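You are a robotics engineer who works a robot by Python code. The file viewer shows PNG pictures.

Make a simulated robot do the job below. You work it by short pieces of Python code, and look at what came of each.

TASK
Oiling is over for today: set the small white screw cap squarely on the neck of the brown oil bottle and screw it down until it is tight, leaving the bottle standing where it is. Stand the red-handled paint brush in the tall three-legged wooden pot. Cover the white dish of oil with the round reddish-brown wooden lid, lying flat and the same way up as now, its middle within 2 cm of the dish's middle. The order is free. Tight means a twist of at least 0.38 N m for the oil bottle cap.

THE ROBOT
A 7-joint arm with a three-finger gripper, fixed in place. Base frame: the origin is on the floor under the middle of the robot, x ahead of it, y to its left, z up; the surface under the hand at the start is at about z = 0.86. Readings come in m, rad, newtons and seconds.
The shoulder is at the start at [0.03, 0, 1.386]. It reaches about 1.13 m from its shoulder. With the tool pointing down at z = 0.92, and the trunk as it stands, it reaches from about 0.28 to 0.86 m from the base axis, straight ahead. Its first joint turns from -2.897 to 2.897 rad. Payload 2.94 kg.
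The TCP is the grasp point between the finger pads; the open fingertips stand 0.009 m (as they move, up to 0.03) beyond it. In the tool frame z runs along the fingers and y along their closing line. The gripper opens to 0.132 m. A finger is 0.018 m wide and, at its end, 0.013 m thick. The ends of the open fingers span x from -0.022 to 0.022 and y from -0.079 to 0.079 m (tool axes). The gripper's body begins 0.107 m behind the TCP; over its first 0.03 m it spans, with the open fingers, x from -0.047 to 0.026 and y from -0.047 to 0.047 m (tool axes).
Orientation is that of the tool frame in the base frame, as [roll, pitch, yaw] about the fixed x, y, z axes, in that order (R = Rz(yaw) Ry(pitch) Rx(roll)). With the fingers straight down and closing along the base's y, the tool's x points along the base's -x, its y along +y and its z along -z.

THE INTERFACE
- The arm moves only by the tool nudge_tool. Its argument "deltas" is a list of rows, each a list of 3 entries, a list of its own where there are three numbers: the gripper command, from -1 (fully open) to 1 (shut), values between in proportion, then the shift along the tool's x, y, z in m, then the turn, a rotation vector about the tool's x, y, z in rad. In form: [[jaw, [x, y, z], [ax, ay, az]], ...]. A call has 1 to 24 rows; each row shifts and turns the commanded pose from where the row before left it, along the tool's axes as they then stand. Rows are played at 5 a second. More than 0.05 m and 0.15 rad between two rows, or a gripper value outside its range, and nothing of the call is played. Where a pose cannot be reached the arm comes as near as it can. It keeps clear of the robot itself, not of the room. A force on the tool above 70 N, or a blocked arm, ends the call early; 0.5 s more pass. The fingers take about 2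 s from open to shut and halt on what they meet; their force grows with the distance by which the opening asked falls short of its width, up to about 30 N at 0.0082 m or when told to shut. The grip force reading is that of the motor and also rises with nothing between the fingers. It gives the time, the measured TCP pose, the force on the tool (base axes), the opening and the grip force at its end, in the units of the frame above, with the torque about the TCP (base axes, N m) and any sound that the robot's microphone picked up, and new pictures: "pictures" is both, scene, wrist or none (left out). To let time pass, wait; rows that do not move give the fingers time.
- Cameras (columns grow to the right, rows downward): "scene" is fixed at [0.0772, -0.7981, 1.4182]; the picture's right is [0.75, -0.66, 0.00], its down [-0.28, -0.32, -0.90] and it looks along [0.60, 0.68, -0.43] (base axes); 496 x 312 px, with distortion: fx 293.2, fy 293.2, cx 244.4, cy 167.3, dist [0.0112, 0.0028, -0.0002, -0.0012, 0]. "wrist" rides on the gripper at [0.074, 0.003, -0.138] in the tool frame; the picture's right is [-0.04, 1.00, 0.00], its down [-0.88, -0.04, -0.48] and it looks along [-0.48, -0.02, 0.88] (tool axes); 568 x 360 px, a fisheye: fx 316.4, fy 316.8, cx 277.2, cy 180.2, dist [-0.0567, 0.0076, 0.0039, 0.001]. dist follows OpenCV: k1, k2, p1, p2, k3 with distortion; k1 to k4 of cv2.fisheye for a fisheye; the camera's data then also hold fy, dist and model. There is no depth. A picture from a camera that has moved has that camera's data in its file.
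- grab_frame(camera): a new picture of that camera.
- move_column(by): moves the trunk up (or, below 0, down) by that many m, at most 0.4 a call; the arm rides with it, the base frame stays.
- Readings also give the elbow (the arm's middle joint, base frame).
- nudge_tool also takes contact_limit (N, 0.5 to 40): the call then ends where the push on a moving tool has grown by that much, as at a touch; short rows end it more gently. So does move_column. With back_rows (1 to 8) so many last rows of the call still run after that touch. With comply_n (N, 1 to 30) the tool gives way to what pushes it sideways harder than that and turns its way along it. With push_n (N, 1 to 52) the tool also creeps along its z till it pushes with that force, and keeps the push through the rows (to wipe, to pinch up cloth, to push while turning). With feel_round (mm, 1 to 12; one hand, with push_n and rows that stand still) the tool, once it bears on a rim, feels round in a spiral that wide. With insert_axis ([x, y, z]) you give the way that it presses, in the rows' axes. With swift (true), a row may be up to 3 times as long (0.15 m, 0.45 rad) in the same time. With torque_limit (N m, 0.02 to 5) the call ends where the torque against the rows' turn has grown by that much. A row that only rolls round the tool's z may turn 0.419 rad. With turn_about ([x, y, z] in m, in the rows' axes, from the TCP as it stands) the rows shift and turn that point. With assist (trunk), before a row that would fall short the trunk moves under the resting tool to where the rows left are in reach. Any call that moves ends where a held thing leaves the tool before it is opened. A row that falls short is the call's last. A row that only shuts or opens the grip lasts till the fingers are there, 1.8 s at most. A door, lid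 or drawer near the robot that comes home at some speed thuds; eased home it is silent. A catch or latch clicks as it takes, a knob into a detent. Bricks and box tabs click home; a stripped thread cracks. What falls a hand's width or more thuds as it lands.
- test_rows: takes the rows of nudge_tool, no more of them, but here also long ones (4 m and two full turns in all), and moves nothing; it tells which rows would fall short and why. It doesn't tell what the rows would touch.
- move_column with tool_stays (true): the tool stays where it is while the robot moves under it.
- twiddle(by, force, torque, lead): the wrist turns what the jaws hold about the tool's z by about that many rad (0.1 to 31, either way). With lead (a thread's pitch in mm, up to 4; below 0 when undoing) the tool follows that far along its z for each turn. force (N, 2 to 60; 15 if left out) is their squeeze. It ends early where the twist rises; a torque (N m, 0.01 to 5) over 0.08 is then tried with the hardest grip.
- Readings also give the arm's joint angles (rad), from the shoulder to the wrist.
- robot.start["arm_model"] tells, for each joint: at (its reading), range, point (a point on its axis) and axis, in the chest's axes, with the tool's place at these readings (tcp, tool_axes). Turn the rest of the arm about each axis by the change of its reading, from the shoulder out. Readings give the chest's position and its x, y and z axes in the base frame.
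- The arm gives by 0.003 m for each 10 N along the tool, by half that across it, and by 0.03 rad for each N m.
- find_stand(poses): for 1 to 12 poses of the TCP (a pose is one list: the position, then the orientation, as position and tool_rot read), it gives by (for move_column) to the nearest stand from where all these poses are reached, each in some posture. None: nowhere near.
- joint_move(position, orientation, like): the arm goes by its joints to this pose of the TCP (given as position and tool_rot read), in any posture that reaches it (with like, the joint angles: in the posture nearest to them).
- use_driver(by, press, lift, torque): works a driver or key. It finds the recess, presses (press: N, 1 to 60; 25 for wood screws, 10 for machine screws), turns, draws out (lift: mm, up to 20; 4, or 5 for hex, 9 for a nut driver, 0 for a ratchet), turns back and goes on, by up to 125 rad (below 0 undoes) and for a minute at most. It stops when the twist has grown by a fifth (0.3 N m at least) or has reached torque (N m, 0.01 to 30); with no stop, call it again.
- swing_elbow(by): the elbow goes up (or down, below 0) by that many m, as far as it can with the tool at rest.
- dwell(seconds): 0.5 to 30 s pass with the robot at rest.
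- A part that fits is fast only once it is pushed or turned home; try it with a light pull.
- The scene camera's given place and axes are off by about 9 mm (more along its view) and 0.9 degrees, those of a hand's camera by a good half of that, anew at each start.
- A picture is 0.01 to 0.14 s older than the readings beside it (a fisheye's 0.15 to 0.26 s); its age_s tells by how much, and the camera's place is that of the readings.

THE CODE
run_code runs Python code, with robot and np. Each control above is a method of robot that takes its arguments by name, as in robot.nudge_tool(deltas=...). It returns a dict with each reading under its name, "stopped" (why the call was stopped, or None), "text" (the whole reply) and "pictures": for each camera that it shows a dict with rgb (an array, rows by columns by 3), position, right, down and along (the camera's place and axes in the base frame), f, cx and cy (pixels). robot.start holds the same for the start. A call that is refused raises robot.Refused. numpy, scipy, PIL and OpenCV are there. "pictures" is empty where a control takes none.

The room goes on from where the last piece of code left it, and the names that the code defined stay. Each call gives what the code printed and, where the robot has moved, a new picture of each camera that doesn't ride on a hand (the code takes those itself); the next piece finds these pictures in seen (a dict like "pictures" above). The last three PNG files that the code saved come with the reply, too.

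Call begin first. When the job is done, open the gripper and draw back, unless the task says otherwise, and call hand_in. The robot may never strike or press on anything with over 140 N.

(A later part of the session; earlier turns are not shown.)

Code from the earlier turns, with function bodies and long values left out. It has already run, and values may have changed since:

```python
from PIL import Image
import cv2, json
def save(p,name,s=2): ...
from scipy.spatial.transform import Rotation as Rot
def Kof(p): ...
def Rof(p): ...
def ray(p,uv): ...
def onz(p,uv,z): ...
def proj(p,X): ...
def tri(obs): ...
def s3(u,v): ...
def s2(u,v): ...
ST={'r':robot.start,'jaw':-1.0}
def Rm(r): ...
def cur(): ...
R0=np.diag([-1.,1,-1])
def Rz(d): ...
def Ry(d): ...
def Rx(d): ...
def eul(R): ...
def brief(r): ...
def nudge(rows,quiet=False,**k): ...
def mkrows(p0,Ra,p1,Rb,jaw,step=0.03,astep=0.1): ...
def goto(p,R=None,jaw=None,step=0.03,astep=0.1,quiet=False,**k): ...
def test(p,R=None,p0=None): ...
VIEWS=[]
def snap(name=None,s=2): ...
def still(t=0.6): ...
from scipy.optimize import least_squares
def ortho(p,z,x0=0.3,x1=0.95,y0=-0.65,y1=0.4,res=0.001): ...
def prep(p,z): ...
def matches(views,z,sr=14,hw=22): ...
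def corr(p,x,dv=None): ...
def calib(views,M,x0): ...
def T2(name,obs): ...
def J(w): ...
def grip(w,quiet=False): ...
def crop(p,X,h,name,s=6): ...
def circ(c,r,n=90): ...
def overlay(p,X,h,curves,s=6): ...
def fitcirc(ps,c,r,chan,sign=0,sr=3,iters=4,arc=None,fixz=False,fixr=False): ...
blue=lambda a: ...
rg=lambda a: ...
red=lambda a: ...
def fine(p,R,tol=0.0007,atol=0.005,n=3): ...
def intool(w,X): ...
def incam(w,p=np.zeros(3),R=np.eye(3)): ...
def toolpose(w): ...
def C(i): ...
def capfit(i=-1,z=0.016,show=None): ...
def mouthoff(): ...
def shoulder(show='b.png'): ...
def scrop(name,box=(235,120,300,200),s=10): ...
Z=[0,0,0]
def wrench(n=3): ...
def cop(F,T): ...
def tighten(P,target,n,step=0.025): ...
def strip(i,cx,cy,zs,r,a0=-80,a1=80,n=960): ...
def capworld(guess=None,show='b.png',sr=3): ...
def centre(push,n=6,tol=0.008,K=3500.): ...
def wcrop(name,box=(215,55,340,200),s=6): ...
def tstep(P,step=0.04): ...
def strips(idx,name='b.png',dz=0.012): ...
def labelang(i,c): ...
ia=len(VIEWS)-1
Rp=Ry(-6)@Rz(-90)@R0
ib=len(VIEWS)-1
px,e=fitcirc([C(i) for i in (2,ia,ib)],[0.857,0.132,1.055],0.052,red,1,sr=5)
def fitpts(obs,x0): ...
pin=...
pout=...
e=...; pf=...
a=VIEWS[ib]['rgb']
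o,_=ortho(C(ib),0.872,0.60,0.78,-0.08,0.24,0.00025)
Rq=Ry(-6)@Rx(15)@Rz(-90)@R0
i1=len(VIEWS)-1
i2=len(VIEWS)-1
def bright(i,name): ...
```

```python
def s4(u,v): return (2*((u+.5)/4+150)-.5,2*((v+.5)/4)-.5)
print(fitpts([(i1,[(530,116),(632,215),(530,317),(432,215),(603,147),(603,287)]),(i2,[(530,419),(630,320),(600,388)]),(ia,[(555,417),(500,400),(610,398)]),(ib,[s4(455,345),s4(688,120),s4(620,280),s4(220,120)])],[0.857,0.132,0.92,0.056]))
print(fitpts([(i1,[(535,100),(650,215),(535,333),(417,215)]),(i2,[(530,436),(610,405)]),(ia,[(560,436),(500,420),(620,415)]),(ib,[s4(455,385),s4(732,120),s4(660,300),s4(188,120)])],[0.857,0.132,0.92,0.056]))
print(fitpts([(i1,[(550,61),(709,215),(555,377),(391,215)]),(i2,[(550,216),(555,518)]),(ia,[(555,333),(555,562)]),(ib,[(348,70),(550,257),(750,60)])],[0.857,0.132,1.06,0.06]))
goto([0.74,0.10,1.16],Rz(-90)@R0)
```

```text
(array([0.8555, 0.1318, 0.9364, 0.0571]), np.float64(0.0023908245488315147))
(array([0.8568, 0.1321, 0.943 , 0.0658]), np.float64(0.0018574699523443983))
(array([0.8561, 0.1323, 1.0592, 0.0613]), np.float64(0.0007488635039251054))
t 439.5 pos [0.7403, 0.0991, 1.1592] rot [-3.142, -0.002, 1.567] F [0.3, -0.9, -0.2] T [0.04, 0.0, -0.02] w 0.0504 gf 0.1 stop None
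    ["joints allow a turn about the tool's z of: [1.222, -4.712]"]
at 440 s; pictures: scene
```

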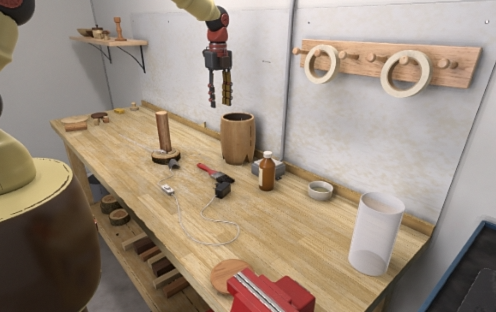

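```python
POT=np.array([0.856,0.132]); FLOOR=0.936; RIM=1.06
RG=Rz(-90)@R0
AM=robot.start['arm_model']
def fk(q,cp,cR):
    T=np.eye(4); pts=[]
    for a,p,ax,qi in zip(AM['at'],AM['point'],AM['axis'],q):
        pts.append(T[:3,:3]@p+T[:3,3]); R=Rot.from_rotvec(np.array(ax)/np.linalg.norm(ax)*(qi-a)).as_matrix(); M=np.eye(4); M[:3,:3]=R; M[:3,3]=p-R@p; T=T@M
    tp=T[:3,:3]@AM['tcp']+T[:3,3]; tR=T[:3,:3]@np.array(AM['tool_axes']).T
    return cp+cR@tp,cR@tR,np.array([cp+cR@p for p in pts])
r=ST['r']; cp=np.array(r['chest position']); cR=np.array(r['chest axes']).T
print(fk(r['joint angles'],cp,cR)[0],r['position'])
def ik(p,R,q0,cp):
    def f(q):
        a,b,_=fk(q,cp,cR); return np.r_[a-p,0.3*Rot.from_matrix(b@R.T).as_rotvec(),1e-3*(q-q0)]
    rg=np.array(AM['range']); s=least_squares(f,np.clip(q0,rg[:,0]+1e-3,rg[:,1]-1e-3),bounds=(rg[:,0],rg[:,1])); return s.x,np.linalg.norm(s.fun[:6])
def path(wps,q0,cp):
    pa,Ra=wps[0]; q=np.array(q0)
    for pb,Rb in wps[1:]:
        rv=Rot.from_matrix(Ra.T@Rb).as_rotvec(); em=0
        for t in np.linspace(0,1,11)[1:]:
            q,e=ik(np.array(pa)*(1-t)+np.array(pb)*t,Ra@Rot.from_rotvec(rv*t).as_matrix(),q,cp); em=max(em,e)
        pts=fk(q,cp,cR)[2]; print('  q',q.round(2),'err',round(em,4),'elbow',pts[3].round(2),'wrist',pts[5].round(2)); pa,Ra=pb,Rb
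def Rpot(az,lean): return Rz(az-90)@Rx(90-lean)@RG
for az,lean in [(60,13),(45,13),(45,-13),(60,-13)]:
    R=Rpot(az,lean); u=np.array([np.cos(np.radians(az)),np.sin(np.radians(az)),0]); sg=np.sign(lean)
    foot=np.r_[POT,FLOOR]+u*sg*0.023; g=foot+R[:,0]*0.184; tcp=g-R[:,2]*0.022
    print(az,lean,tcp.round(3),R[:,2].round(2))
    path([cur(),([0.68,0.15,1.1],RG),([0.68,0.10,1.22],Rz(az-90)@RG),([0.72,0.10,1.27],R),(tcp+[0,0,0.15],R),(tcp,R)],r['joint angles'],cp)
```

```text
[0.7361 0.0987 1.1628] [0.7403, 0.0991, 1.1592]
60 13 [0.877 0.169 1.12 ] [ 0.49  0.84 -0.22]
  q [-0.22  0.48  0.43  1.29  0.    0.94  1.79] err 0.0 elbow [0.33 0.07 1.58] wrist [0.68 0.15 1.37]
  q [-0.15  0.38  0.34  1.28  0.    1.13  2.24] err 0.0 elbow [0.29 0.04 1.62] wrist [0.68 0.1  1.49]
  q [0.23 0.19 0.76 1.4  1.62 1.2  0.81] err 0.0 elbow [ 0.28 -0.05  1.59] wrist [ 0.59 -0.13  1.33]
  q [0.08 0.59 0.56 0.99 1.61 1.08 1.05] err 0.0 elbow [ 0.38 -0.03  1.52] wrist [ 0.75 -0.06  1.33]
  q [0.08 0.78 0.63 0.91 1.71 1.1  0.84] err 0.0 elbow [ 0.42 -0.03  1.43] wrist [ 0.75 -0.06  1.18]
45 13 [0.886 0.162 1.12 ] [ 0.69  0.69 -0.22]
  q [-0.22  0.48  0.43  1.29  0.    0.94  1.79] err 0.0 elbow [0.33 0.07 1.58] wrist [0.68 0.15 1.37]
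  q [-0.15  0.38  0.35  1.28  0.    1.14  2.51] err 0.0 elbow [0.29 0.04 1.62] wrist [0.68 0.1  1.49]
  q [ 0.17 -0.1   1.08  1.37  1.86  0.98  0.78] err 0.0 elbow [ 0.22 -0.03  1.59] wrist [ 0.54 -0.08  1.33]
  q [0.04 0.36 0.85 0.95 1.82 0.83 0.97] err 0.0 elbow [ 0.34 -0.01  1.53] wrist [ 0.7  -0.02  1.33]
  q [0.04 0.56 0.95 0.83 1.97 0.89 0.74] err 0.0 elbow [ 0.38 -0.01  1.44] wrist [ 0.7  -0.02  1.18]
45 -13 [0.795 0.071 1.11 ] [0.69 0.69 0.22]
  q [-0.22  0.48  0.43  1.29  0.    0.94  1.79] err 0.0 elbow [0.33 0.07 1.58] wrist [0.68 0.15 1.37]
  q [-0.15  0.38  0.35  1.28  0.    1.14  2.51] err 0.0 elbow [0.29 0.04 1.62] wrist [0.68 0.1  1.49]
  q [0.17 0.02 1.29 1.2  2.21 1.42 0.51] err 0.0 elbow [ 0.26 -0.04  1.52] wrist [ 0.54 -0.08  1.21]
  q [0.2  0.26 1.17 0.98 2.17 1.38 0.6 ] err 0.0 elbow [ 0.31 -0.05  1.48] wrist [ 0.61 -0.11  1.2 ]
  q [0.2  0.59 1.19 0.81 2.19 1.47 0.46] err 0.0 elbow [ 0.36 -0.06  1.38] wrist [ 0.61 -0.11  1.05]
60 -13 [0.813 0.058 1.11 ] [0.49 0.84 0.22]
  q [-0.22  0.48  0.43  1.29  0.    0.94  1.79] err 0.0 elbow [0.33 0.07 1.58] wrist [0.68 0.15 1.37]
  q [-0.15  0.38  0.34  1.28  0.    1.13  2.24] err 0.0 elbow [0.29 0.04 1.62] wrist [0.68 0.1  1.49]
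  q [0.23 0.34 0.89 1.3  1.94 1.59 0.58] err 0.0 elbow [ 0.33 -0.06  1.52] wrist [ 0.59 -0.13  1.21]
  q [0.26 0.61 0.74 1.02 1.92 1.56 0.73] err 0.0 elbow [ 0.38 -0.09  1.47] wrist [ 0.68 -0.17  1.2 ]
  q [0.26 0.9  0.75 0.87 1.92 1.6  0.61] err 0.0 elbow [ 0.41 -0.1   1.36] wrist [ 0.68 -0.17  1.05]
at 440 s; pictures: none, as the robot has not moved
```

```python
goto([0.681,0.153,1.0],RG,jaw=J(0.055),quiet=True)
goto([0.681,0.153,0.925],RG,step=0.015); still(); w=snap('a.png')
q=C(-1); o,_=ortho(q,0.870,0.62,0.74,0.0,0.24,0.00025)
for x in np.arange(0.63,0.74,0.01): cv2.line(o,(0,int((x-0.62)/0.00025)),(12,int((x-0.62)/0.00025)),(0,0,255),1)
cv2.drawMarker(o,(int((q['tp'][1])/0.00025),int((q['tp'][0]-0.62)/0.00025)),(0,255,0),cv2.MARKER_CROSS,200,1)
Image.fromarray(o).save('b.png'); print(q['tp'])
```

```text
t 443.6 pos [0.6822, 0.1542, 0.9234] rot [3.14, -0.004, 1.576] F [0.6, -0.3, 0.2] T [0.01, -0.01, -0.03] w 0.0545 gf 0.0 stop None
    ["joints allow a turn about the tool's z of: [1.222, -4.712]"]
view 69
[0.6826 0.1547 0.9247]
at 444 s; pictures: scene, a.png, b.png
```

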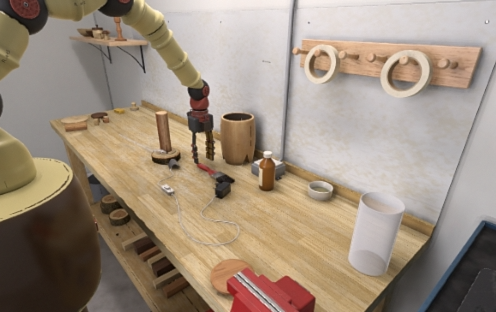

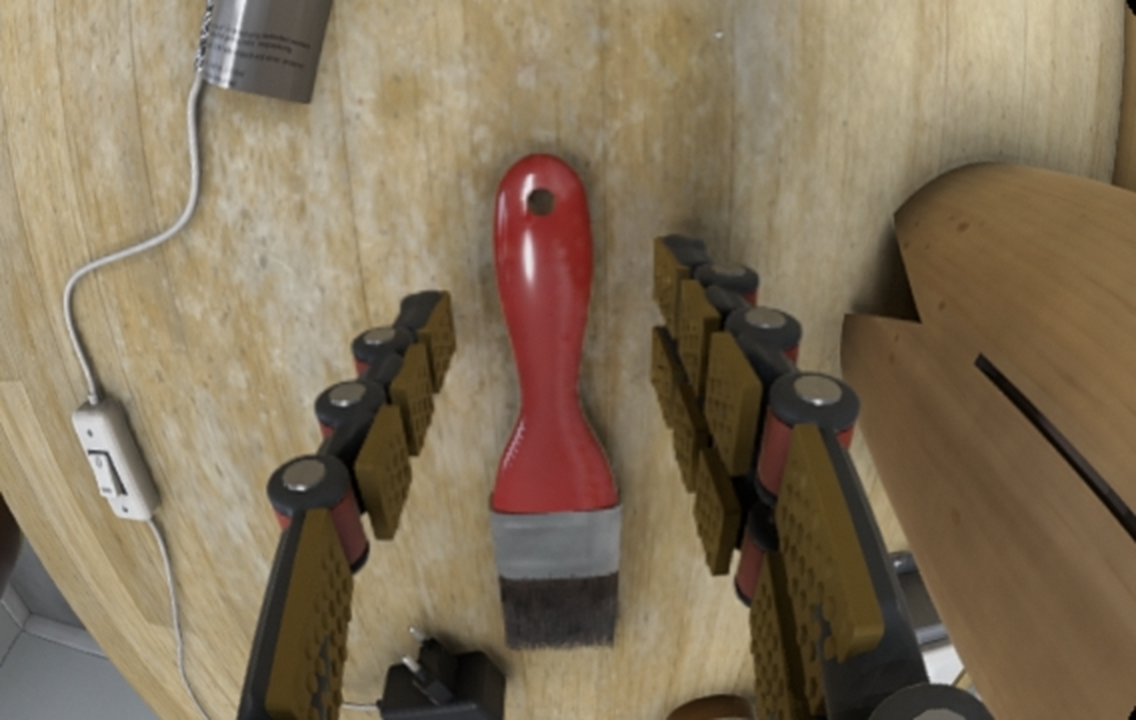

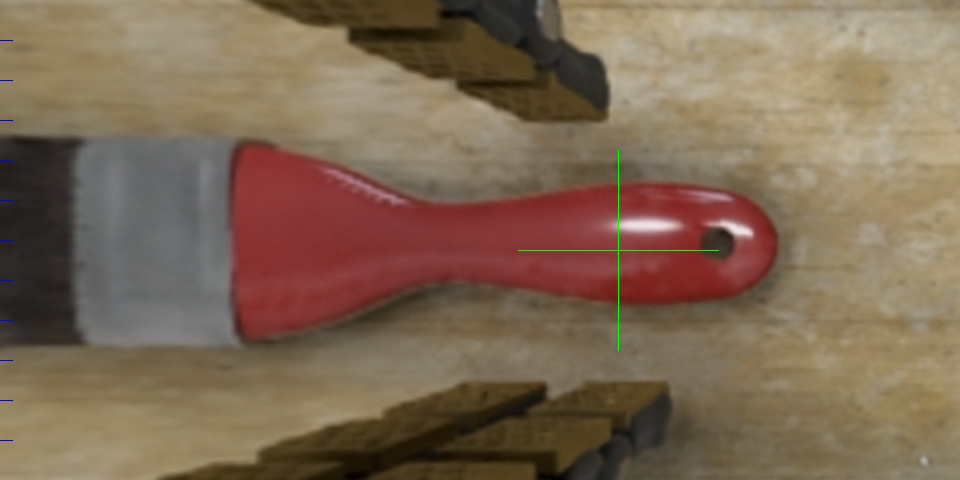

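```python
j=J(0.055)
nudge([[j,[0.006,-0.002,0.012],Z]],quiet=True)
nudge([[j,[0,0,0.002],Z]]*10,contact_limit=3); r=still(); brief(r)
nudge([[J(w),Z,Z] for w in (0.045,0.038,0.033,0.029,0.025,0.02)]+[[1,Z,Z]]*4)
print(wrench(2)); snap('a.png'); GP=toolpose(VIEWS[-1]); print(GP)
nudge([[1,[0,0,-0.005],Z]]*4+[[1,[0,0,-0.015],Z]]*3); print(wrench(3)); snap('b.png'); scrop('c.png',(170,110,270,200))
```

```text
t 447.2 pos [0.6808, 0.1584, 0.8924] rot [-3.141, -0.004, 1.576] F [-0.9, -0.1, 0.7] T [0.03, 0.01, -0.02] w 0.0545 gf 0.1 stop None
    ["joints allow a turn about the tool's z of: [1.047, -4.712]"]
t 447.8 pos [0.6805, 0.1584, 0.8925] rot [3.14, -0.004, 1.576] F [0.5, 0.0, -0.2] T [-0.02, -0.02, -0.03] w 0.0545 gf 0.3 stop None
    ['mean force: [-0.1, 0.15, 0.24]']
t 451.2 pos [0.6804, 0.1579, 0.8919] rot [3.138, 0.0, 1.578] F [0.0, -0.4, 0.2] T [-0.01, 0.01, 0.02] w 0.0307 gf 29.2 stop None
    ['mean force: [-0.03, -0.13, 0.01]', "joints allow a turn about the tool's z of: [1.047, -4.712]"]
(array([-0.125,  0.14 ,  0.09 ]), array([ 0.03 , -0.025,  0.005]))
view 70
(array([0.6805, 0.1599, 0.8926]), array([[-0.0071,  1.    ,  0.004 ],
       [ 1.    ,  0.0071, -0.0007],
       [-0.0007,  0.004 , -1.    ]]))
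t 454.1 pos [0.6805, 0.1598, 0.9584] rot [3.136, -0.001, 1.579] F [0.1, 0.1, -1.5] T [0.07, -0.05, -0.02] w 0.0307 gf 29.0 stop None
    ["joints allow a turn about the tool's z of: [1.047, -4.712]"]
(array([ 0.0533, -0.0733, -0.6133]), array([ 0.0633,  0.01  , -0.0033]))
view 71
at 456 s; pictures: scene, a.png, b.png, c.png
```

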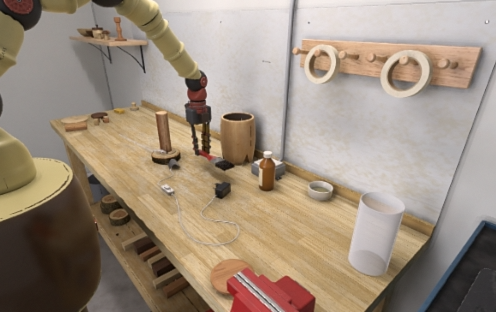

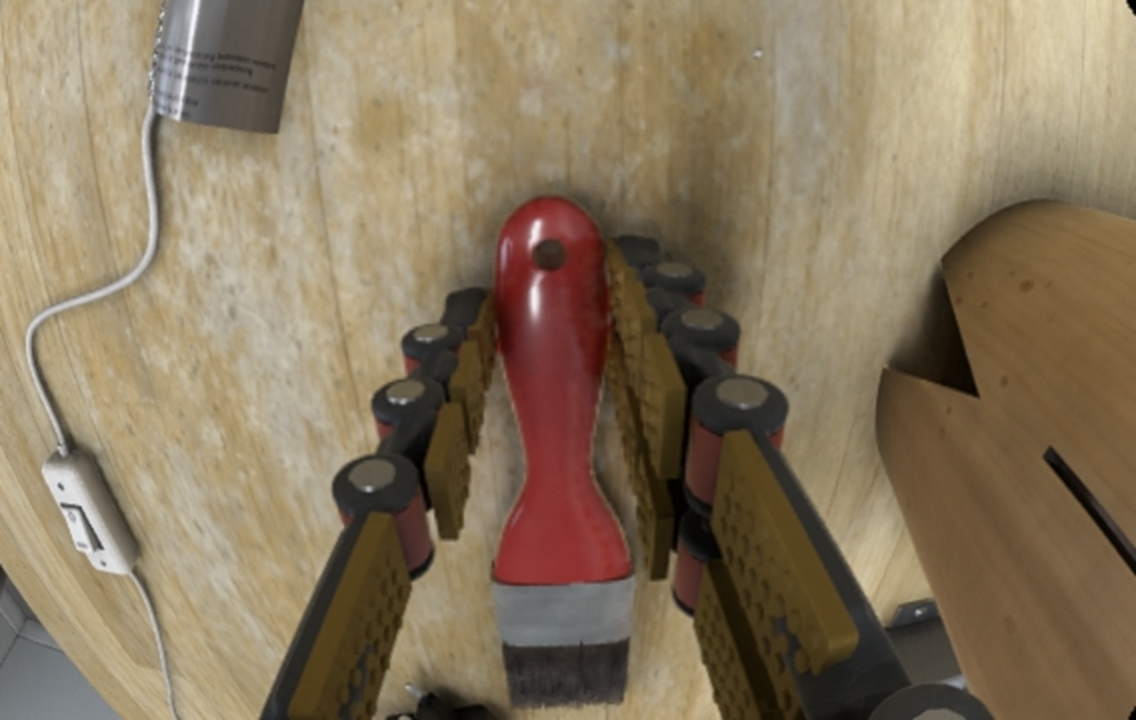

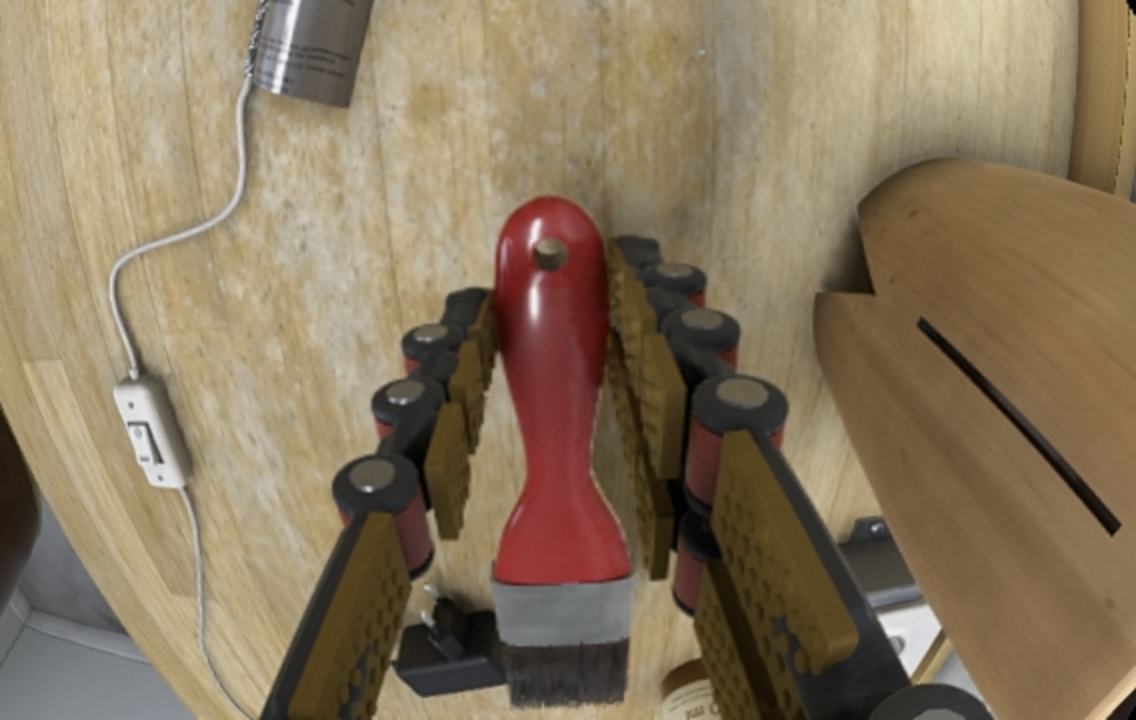

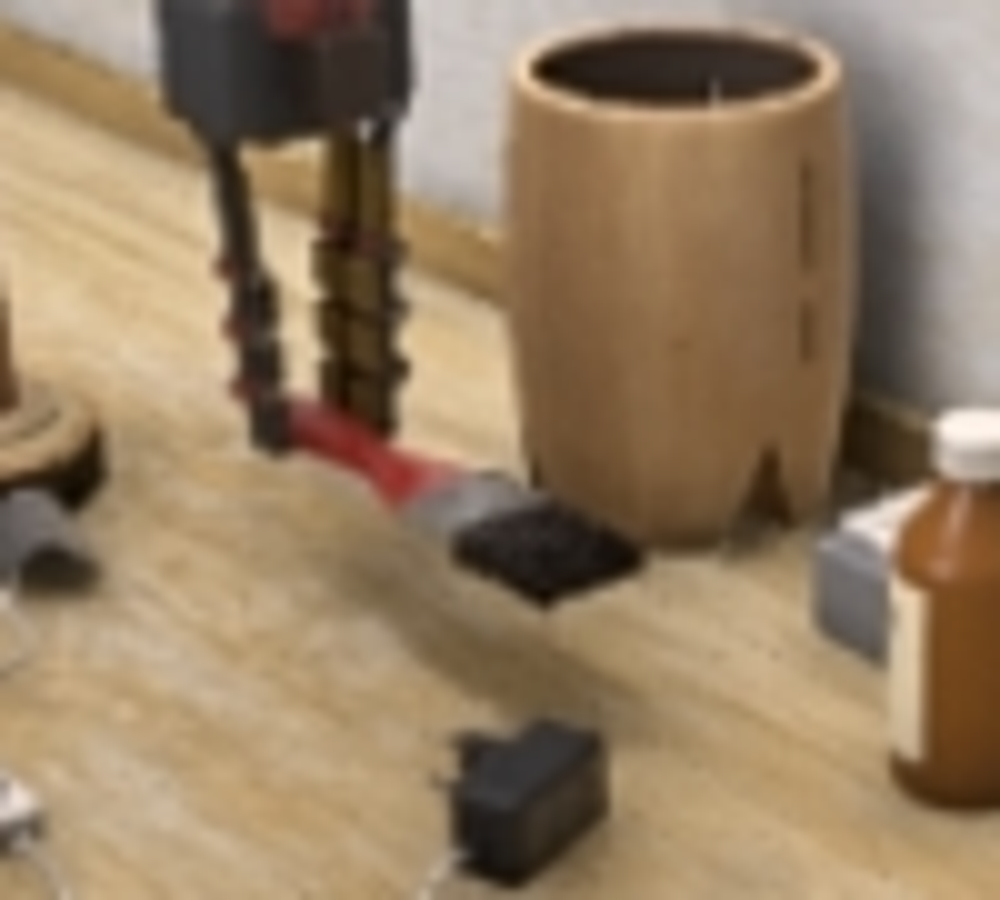

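```python
q=C(70)
for uv in [(513,706),(625,703),(495,582),(633,578),(550,196)]: print(intool(q,onz(q,s2(*uv),0.870)))
FOOT=np.array([-0.189,0.0,0.022])
goto([0.68,0.15,1.10],RG,quiet=True)
goto([0.68,0.10,1.22],Rz(-30)@RG,quiet=True,astep=0.08)
RP=Rpot(60,13); U=np.array([0.5,0.866,0])
test([0.72,0.10,1.29],RP)
goto([0.72,0.10,1.29],RP,astep=0.06); print(ST['r']['joint angles'],ST['r']['elbow'])
RP1=Rpot(60,5)
tcp=np.r_[POT,RIM+0.03]-RP1@FOOT; print(tcp); test(tcp,RP1)
still(); snap('a.png'); save(robot.grab_frame(camera='scene')['pictures']['scene'],'c.png',3)
```

```text
[-0.1968 -0.0272  0.0226]
[-0.1979  0.0258  0.0228]
[-0.1028 -0.0249  0.0226]
[-0.1035  0.0252  0.0228]
[0.0337 0.0018 0.0226]
every row is in reach
t 464.2 pos [0.7212, 0.0996, 1.2906] rot [-3.104, -1.339, 1.011] F [-0.1, -0.1, -1.0] T [-0.01, -0.04, -0.02] w 0.0307 gf 28.7 stop None
    ["joints allow a turn about the tool's z of: [2.094, -4.189]"]
[0.225, 0.175, 0.716, 1.435, 1.606, 1.199, 0.848] [0.2633, -0.0486, 1.6099]
[0.8533 0.1273 1.2802]
every row is in reach
view 72
at 465 s; pictures: scene, a.png, c.png
```

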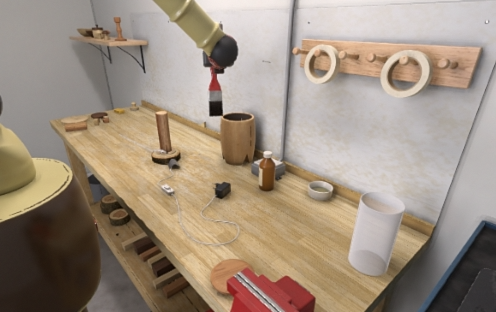

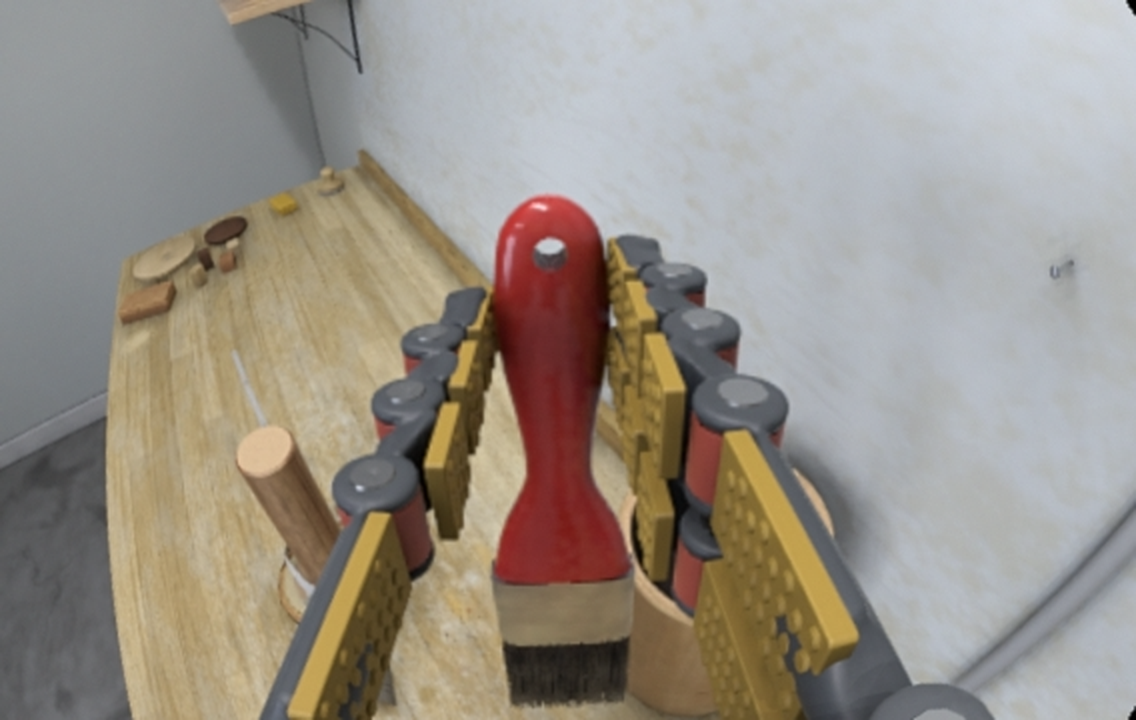

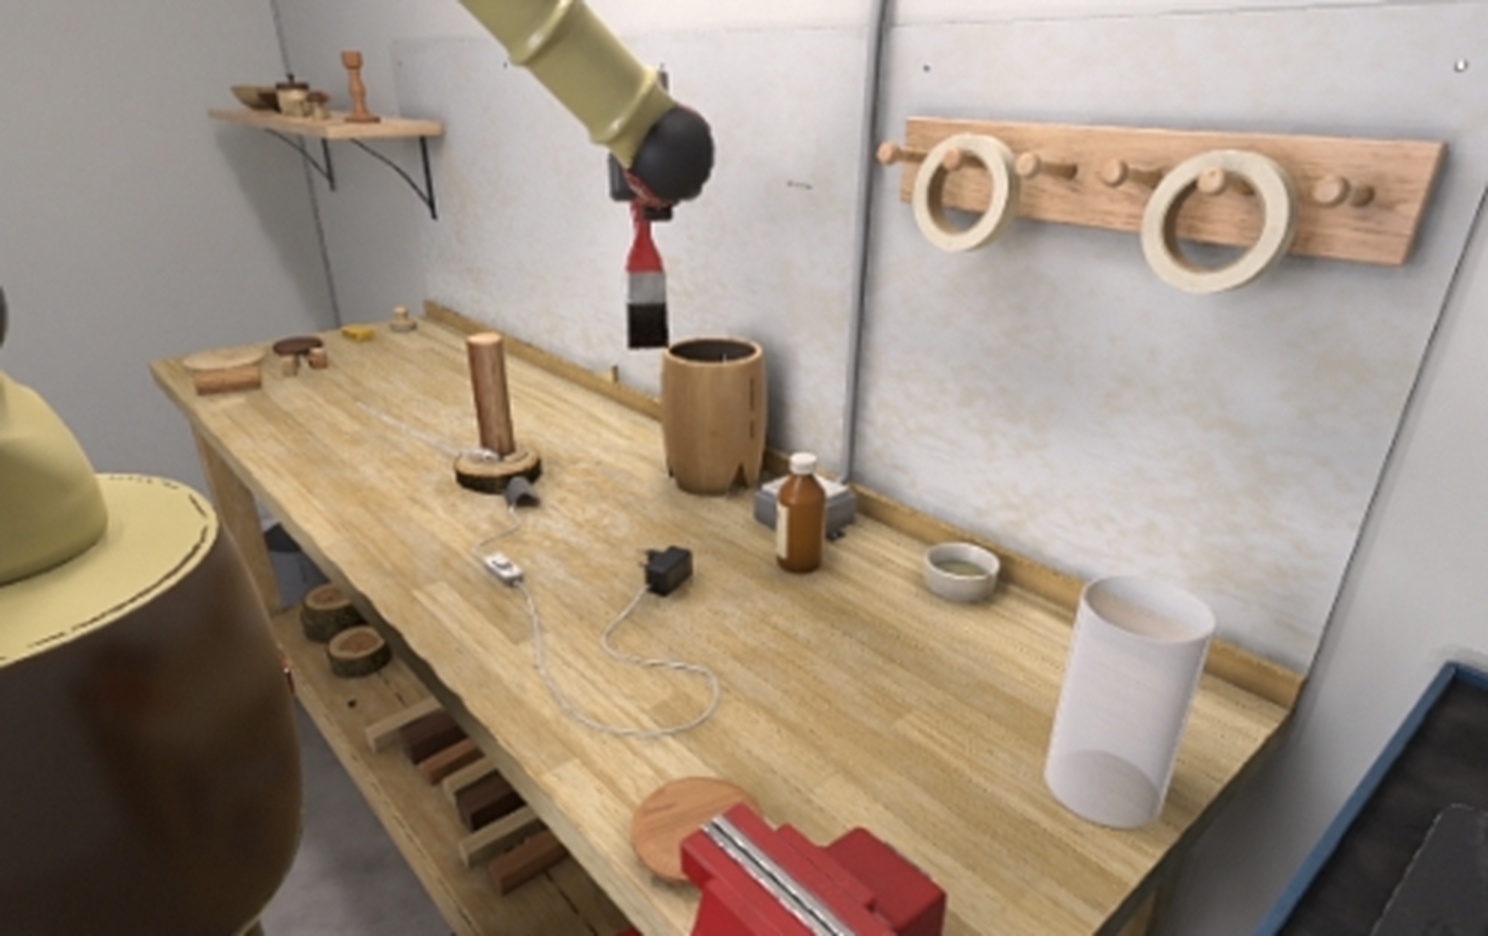

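```python
T2('nail',[(72,(1054,272)),(10,(829,514))])
FOOT=np.array([-0.191,0.0,0.022])
tcp=np.r_[POT,RIM+0.03]-RP@FOOT; print(tcp)
goto(tcp,RP,step=0.02); still(); snap()
q=C(-1); a=q['rgb'].copy(); a=np.array(Image.fromarray(a).resize((1136,720),Image.LANCZOS))
for u,v in proj(q,circ([*POT,RIM],0.061)): cv2.circle(a,(int(2*u),int(2*v)),1,(0,255,0),-1)
Image.fromarray(a).save('a.png'); s1=scrop(None,(190,60,290,180),6)
r=goto(np.r_[POT,FLOOR+0.02]-RP@FOOT,RP,step=0.006,contact_limit=2.5); print(wrench(2)); snap('b.png')
Image.fromarray(np.hstack([s1,scrop(None,(190,60,290,180),6)])).save('c.png')
```

```text
nail [0.9027 0.0382 1.2894] [(0.0, -0.0), (0.0, -0.0)]
[0.8668 0.1506 1.2811]
t 467.4 pos [0.8671, 0.1497, 1.2796] rot [3.141, -1.353, 1.044] F [-0.6, -0.1, -0.6] T [0.02, 0.02, 0.02] w 0.0307 gf 28.7 stop None
    ["joints allow a turn about the tool's z of: [1.92, -4.363]"]
view 73
t 474.4 pos [0.867, 0.1507, 1.1492] rot [-3.135, -1.342, 1.033] F [-0.5, -0.9, -1.1] T [-0.02, -0.02, -0.01] w 0.0307 gf 28.9 stop None
    ["joints allow a turn about the tool's z of: [2.094, -4.189]"]
(array([ 0.015,  0.055, -0.665]), array([ 0.02, -0.01,  0.02]))
view 74
at 475 s; pictures: scene, a.png, b.png, c.png
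```

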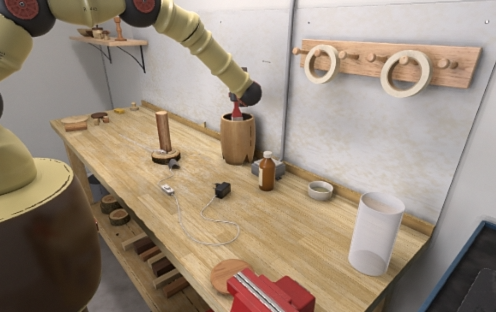

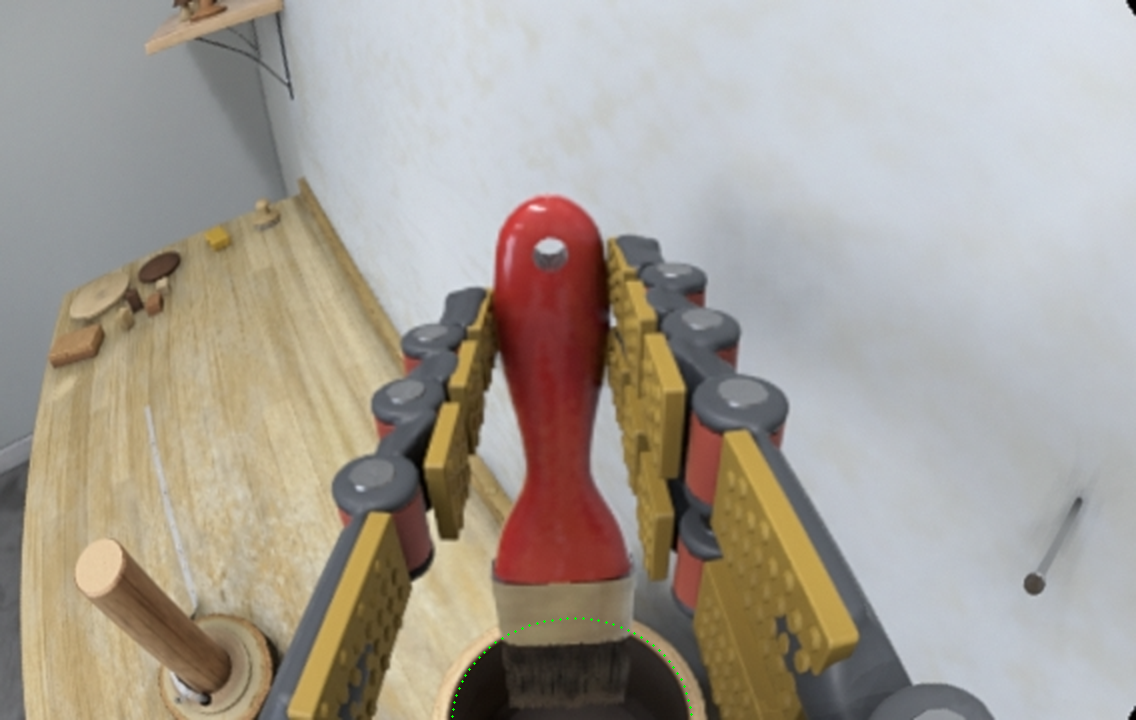

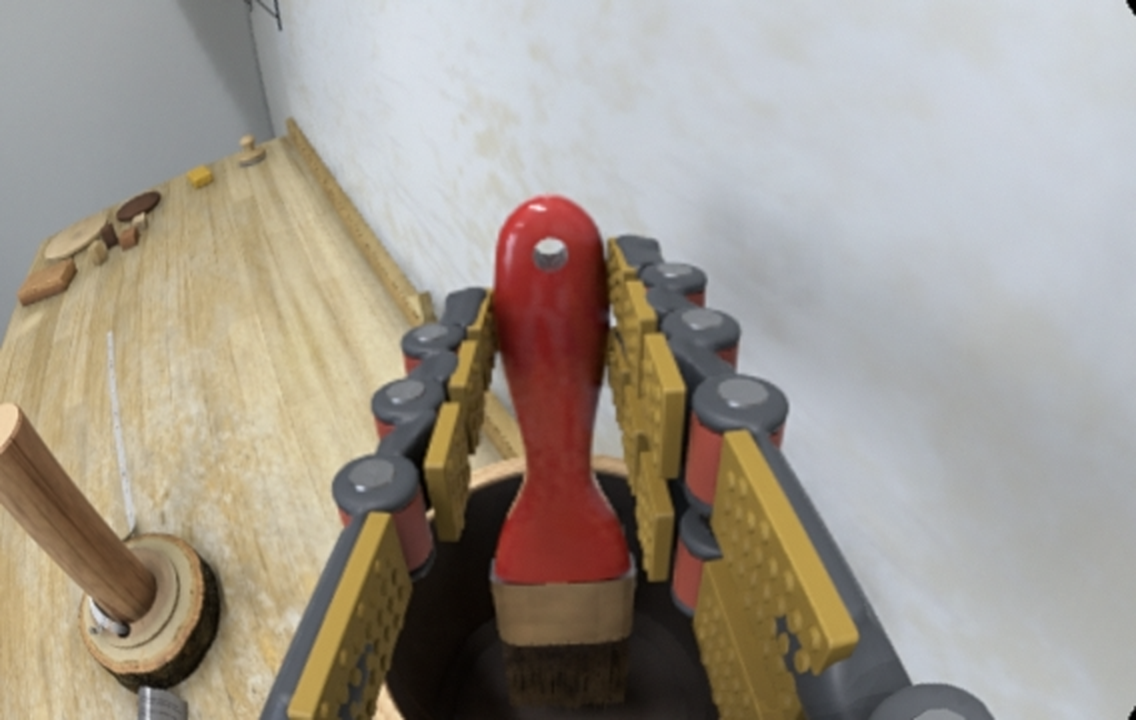

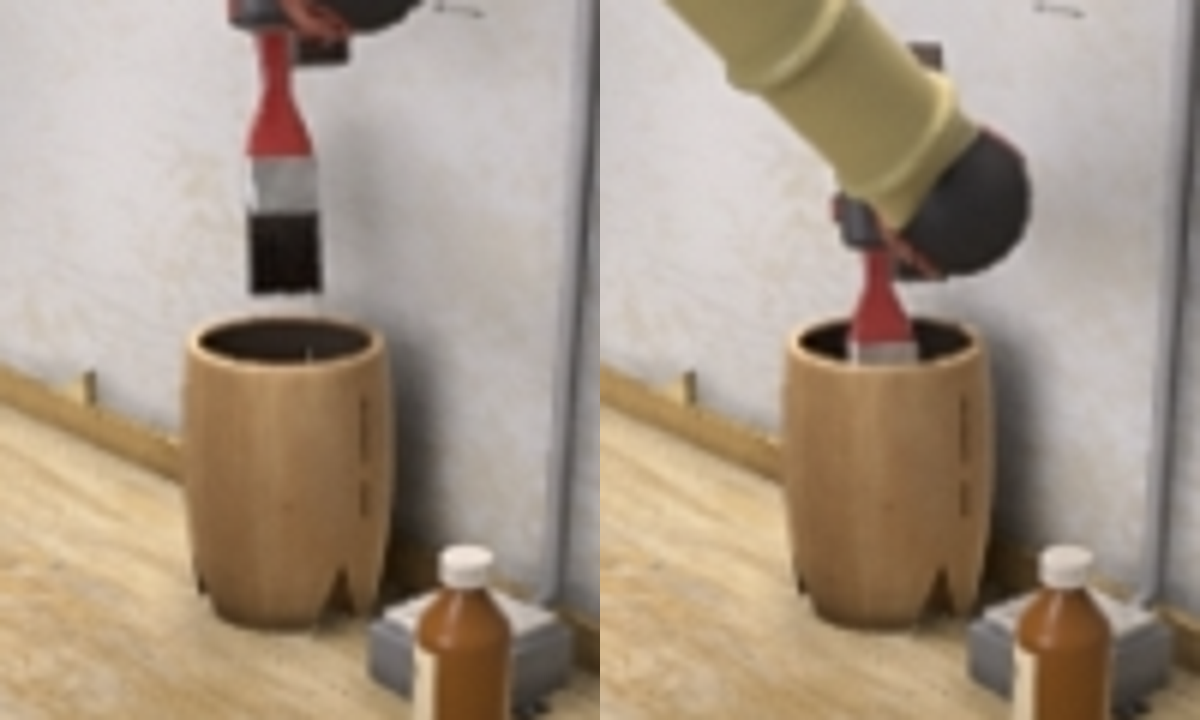

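```python
def rel(d,step=0.002,**k):
    p,R=cur(); return nudge(mkrows(p,R,p+np.array(d),R,ST['jaw'],step),**k)
r=rel([0,0,-0.04],0.002,contact_limit=2); print(wrench(2)); p,R=cur(); print('foot',p+R@FOOT)
snap('a.png')
```

```text
t 479.0 pos [0.867, 0.1508, 1.1232] rot [-3.133, -1.344, 1.036] F [-0.1, 1.2, 0.1] T [0.02, -0.1, -0.05] w 0.0307 gf 29.3 stop stopped in row 15: the force on the tool changed by as much as was asked; the commanded pose now lies on the row's line, as far along as the tool got
    ["joints allow a turn about the tool's z of: [2.269, -4.189]", "stopped in row 15: the force on the tool changed by as much as was asked; the commanded pose now lies on the row's line, as far along as the tool got"]
(array([0.38 , 0.23 , 0.425]), array([ 0.005, -0.04 ,  0.005]))
foot [0.8558 0.1323 0.9321]
view 75
at 480 s; pictures: scene, a.png
```

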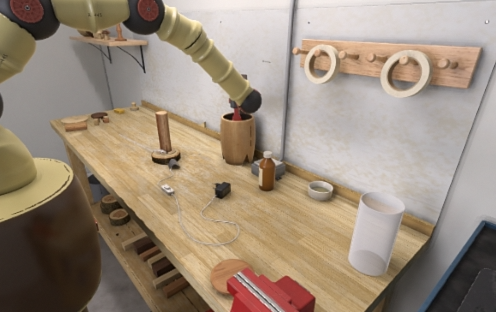

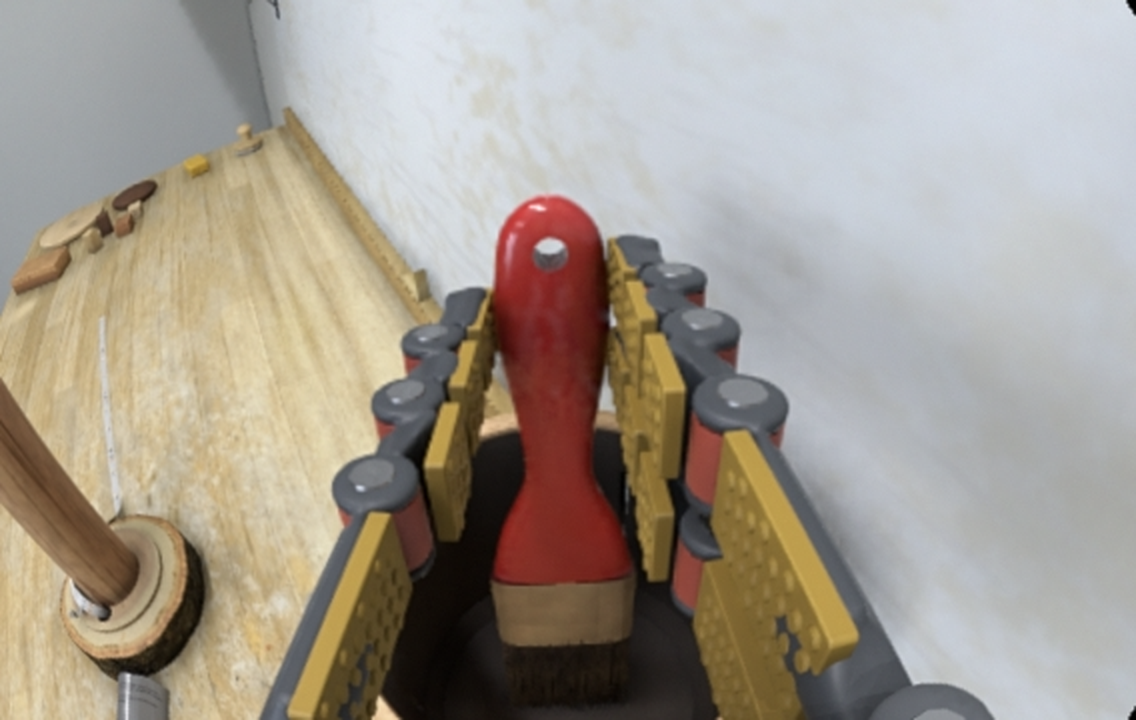

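```python
rel([0,0,0.004],0.002,quiet=True)
r=rel(U*0.020,0.001,contact_limit=1.5); print(wrench(2))
r=rel([0,0,-0.01],0.0007,contact_limit=1.5); print(wrench(2)); p,R=cur(); print('foot',p+R@FOOT)
snap('a.png')
```

```text
t 485.7 pos [0.8765, 0.1682, 1.1263] rot [-3.13, -1.341, 1.033] F [0.0, -0.5, -0.6] T [0.01, 0.05, -0.02] w 0.0307 gf 29.2 stop None
    ["joints allow a turn about the tool's z of: [2.094, -4.189]"]
(array([ 0.175,  0.165, -0.685]), array([-0.02 , -0.005, -0.01 ]))
t 488.9 pos [0.8768, 0.1683, 1.1224] rot [-3.14, -1.345, 1.041] F [1.4, 0.6, 0.5] T [0.0, -0.08, -0.02] w 0.0307 gf 28.6 stop stopped in row 9: the force on the tool changed by as much as was asked; the commanded pose now lies on the row's line, as far along as the tool got
    ["joints allow a turn about the tool's z of: [2.094, -4.189]", "stopped in row 9: the force on the tool changed by as much as was asked; the commanded pose now lies on the row's line, as far along as the tool got"]
(array([0.355, 0.145, 0.66 ]), array([-0.02 , -0.085,  0.015]))
foot [0.8659 0.1499 0.9313]
view 76
at 490 s; pictures: scene, a.png
```

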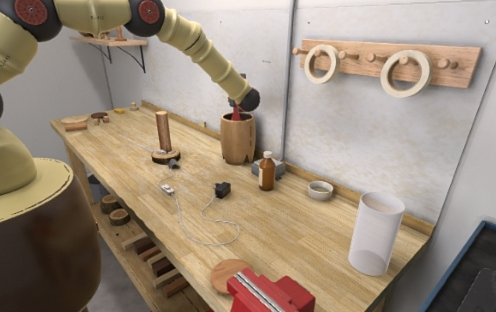

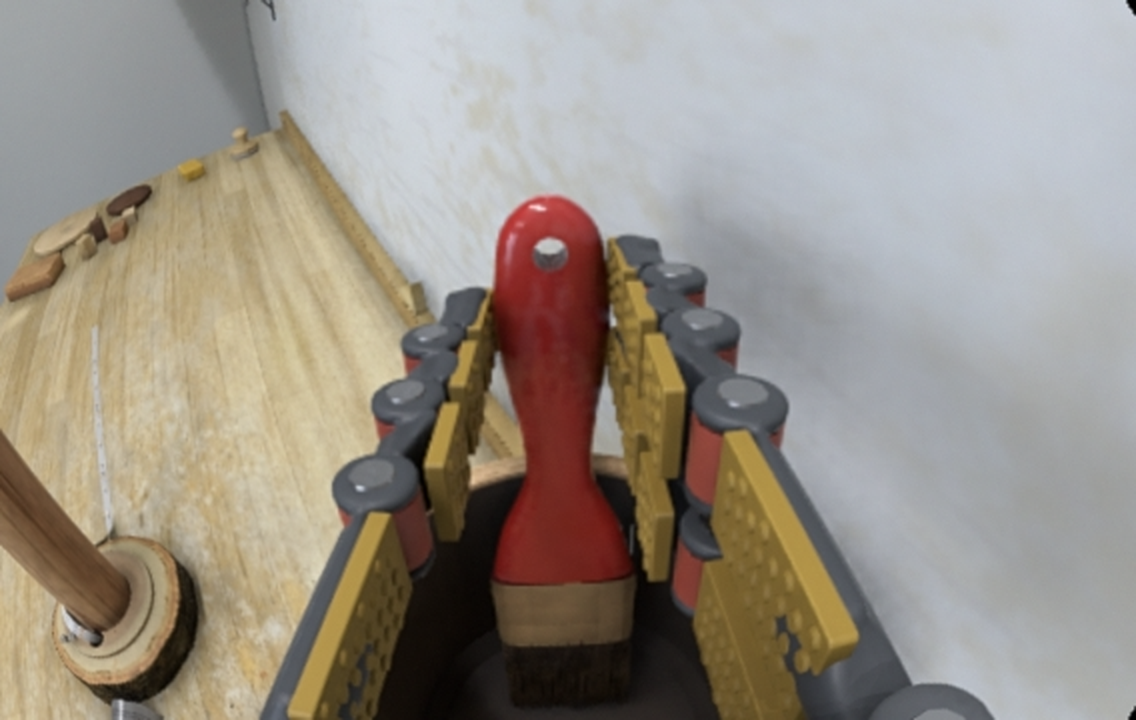

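```python
nudge([[J(w),Z,Z] for w in (0.022,0.026,0.03,0.034,0.038,0.044,0.048)]+[[J(0.048),Z,Z]]*4); still(1); snap('a.png')
j=ST['jaw']
nudge([[j,[0,0,-0.008],Z]]*4+[[j,[0,0,-0.02],Z]]*5); still(2); snap('b.png')
scrop('c.png',(190,60,290,180),8)
```

```text
t 492.7 pos [0.8772, 0.168, 1.1226] rot [-3.126, -1.336, 1.034] F [0.9, 0.2, 0.4] T [0.01, -0.04, -0.01] w 0.0479 gf 0.1 stop None
    ['mean force: [-0.04, 0.15, 0.11]', "joints allow a turn about the tool's z of: [2.094, -4.189]"]
view 77
t 496.6 pos [0.8109, 0.056, 1.1532] rot [-3.123, -1.337, 1.029] F [0.8, -0.4, -0.4] T [-0.01, 0.01, -0.03] w 0.0479 gf 0.1 stop None
    ["joints allow a turn about the tool's z of: [2.269, -4.014]"]
view 78
at 499 s; pictures: scene, a.png, b.png, c.png
```

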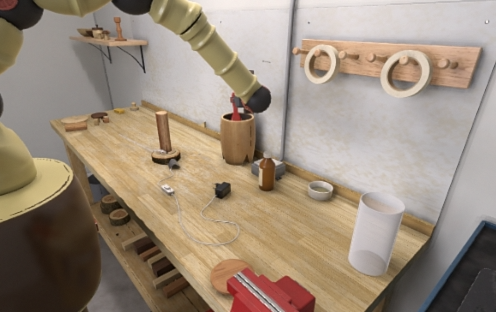

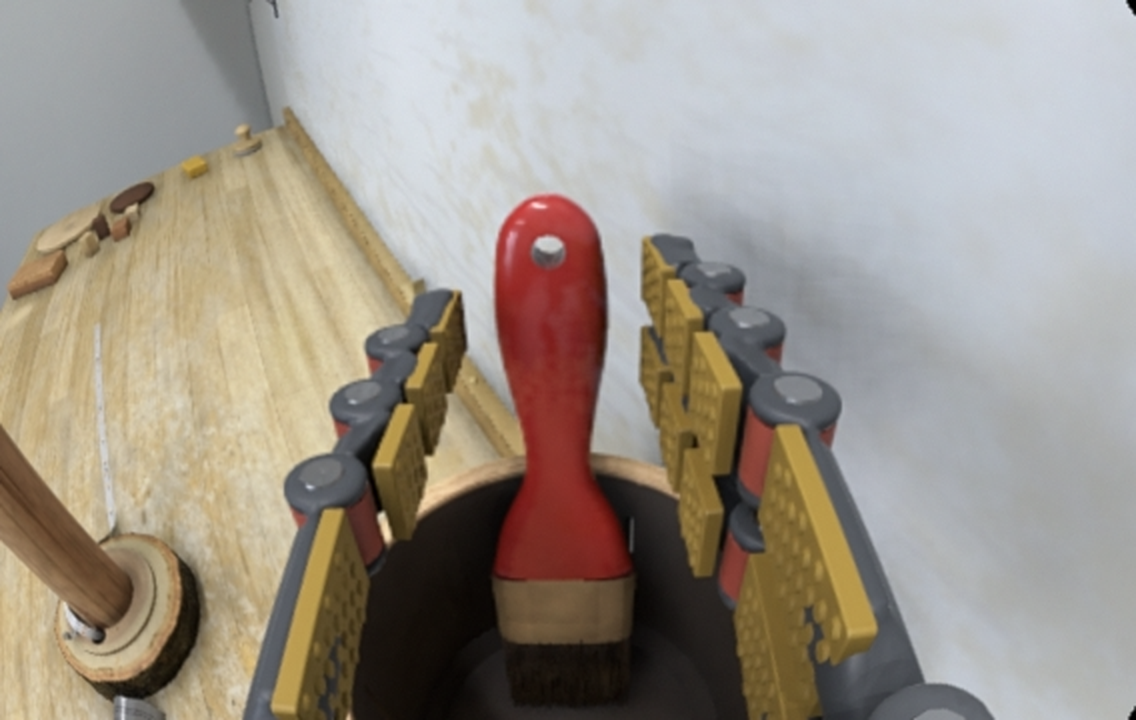

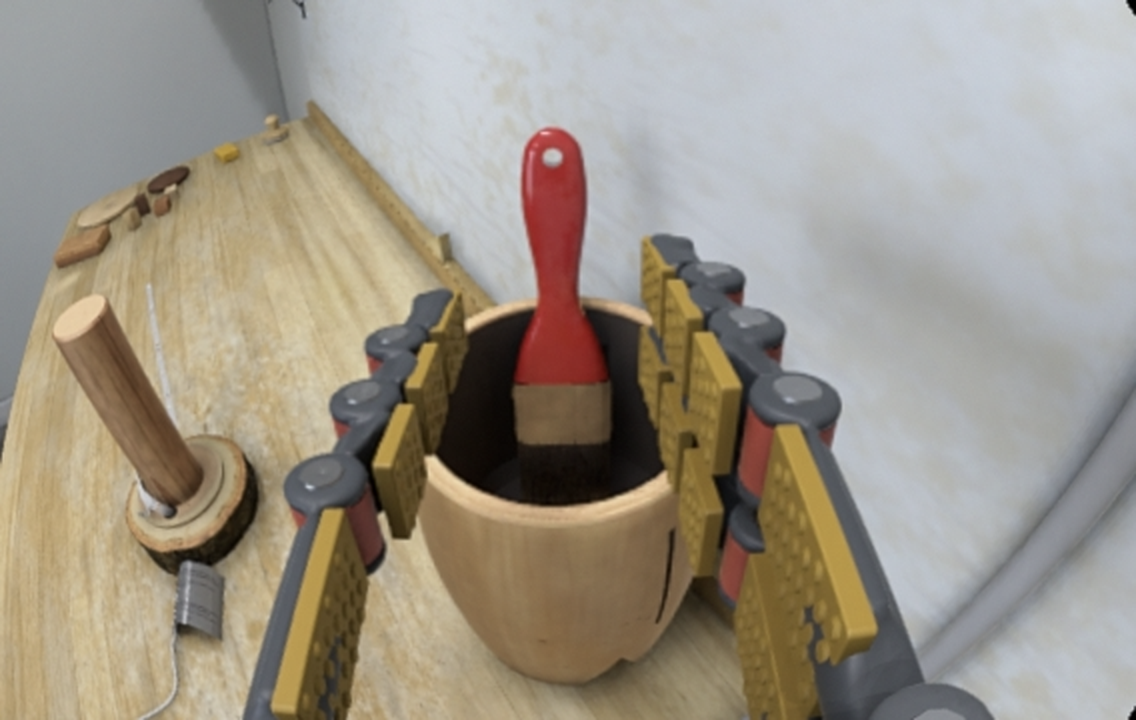

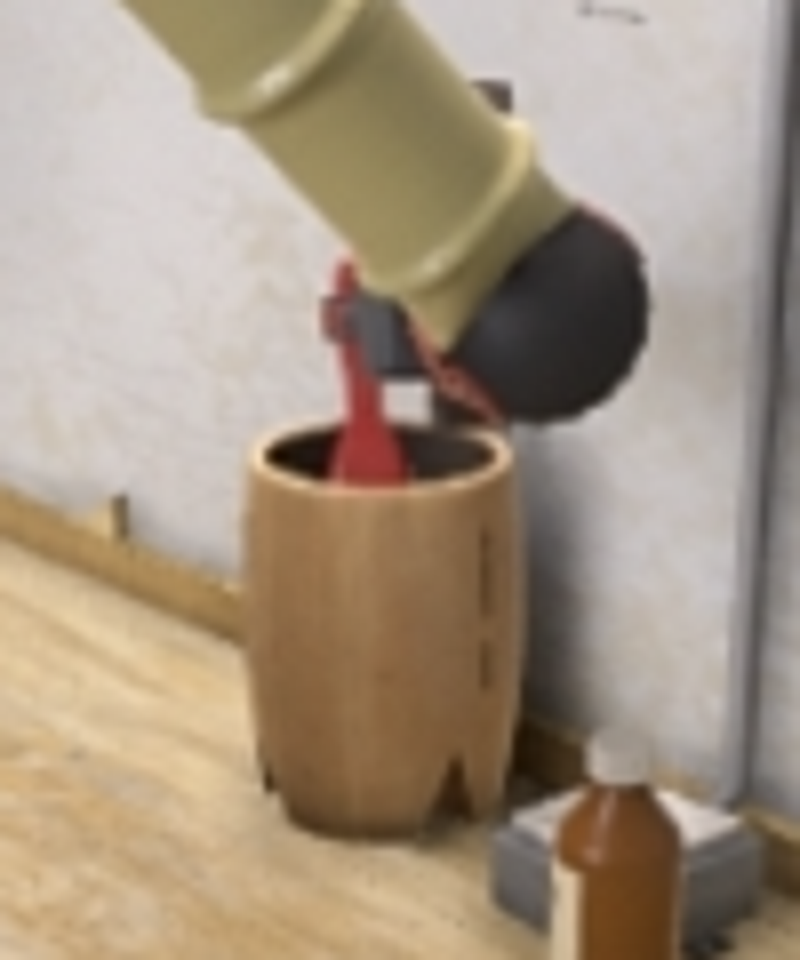

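```python
goto([0.68,0.03,1.22],RP,quiet=True)
goto([0.64,-0.05,1.20],Rz(-30)@RG,quiet=True,astep=0.08)
goto([0.60,-0.25,1.15],R0,jaw=-1,quiet=True,astep=0.12)
RD=Rz(-10)@Ry(-15)@R0
goto([0.72,-0.30,1.0],RD,quiet=True)
r=robot.move_column(by=-0.05,tool_stays=True); ST['r']=r; print(r['stopped'],r['chest position'],r['elbow'])
still(); snap(); d0=len(VIEWS)-1
test([0.872,-0.30,0.95],RD); test([0.872,-0.30,0.90],RD)
goto([0.80,-0.30,0.96],RD); still(); snap('a.png'); d1=len(VIEWS)-1
save(robot.grab_frame(camera='scene')['pictures']['scene'],'c.png',3)
```

```text
None [0.0073, -0.002, 1.2277] [0.332, -0.1402, 1.495]
view 79
every row is in reach
every row is in reach
t 514.9 pos [0.7992, -0.299, 0.9611] rot [-3.14, 0.256, 2.964] F [-0.1, -0.3, 0.0] T [-0.02, -0.02, 0.01] w 0.1321 gf 0.0 stop None
    ["joints allow a turn about the tool's z of: [3.142, -2.618]"]
view 80
at 516 s; pictures: scene, a.png, c.png
```

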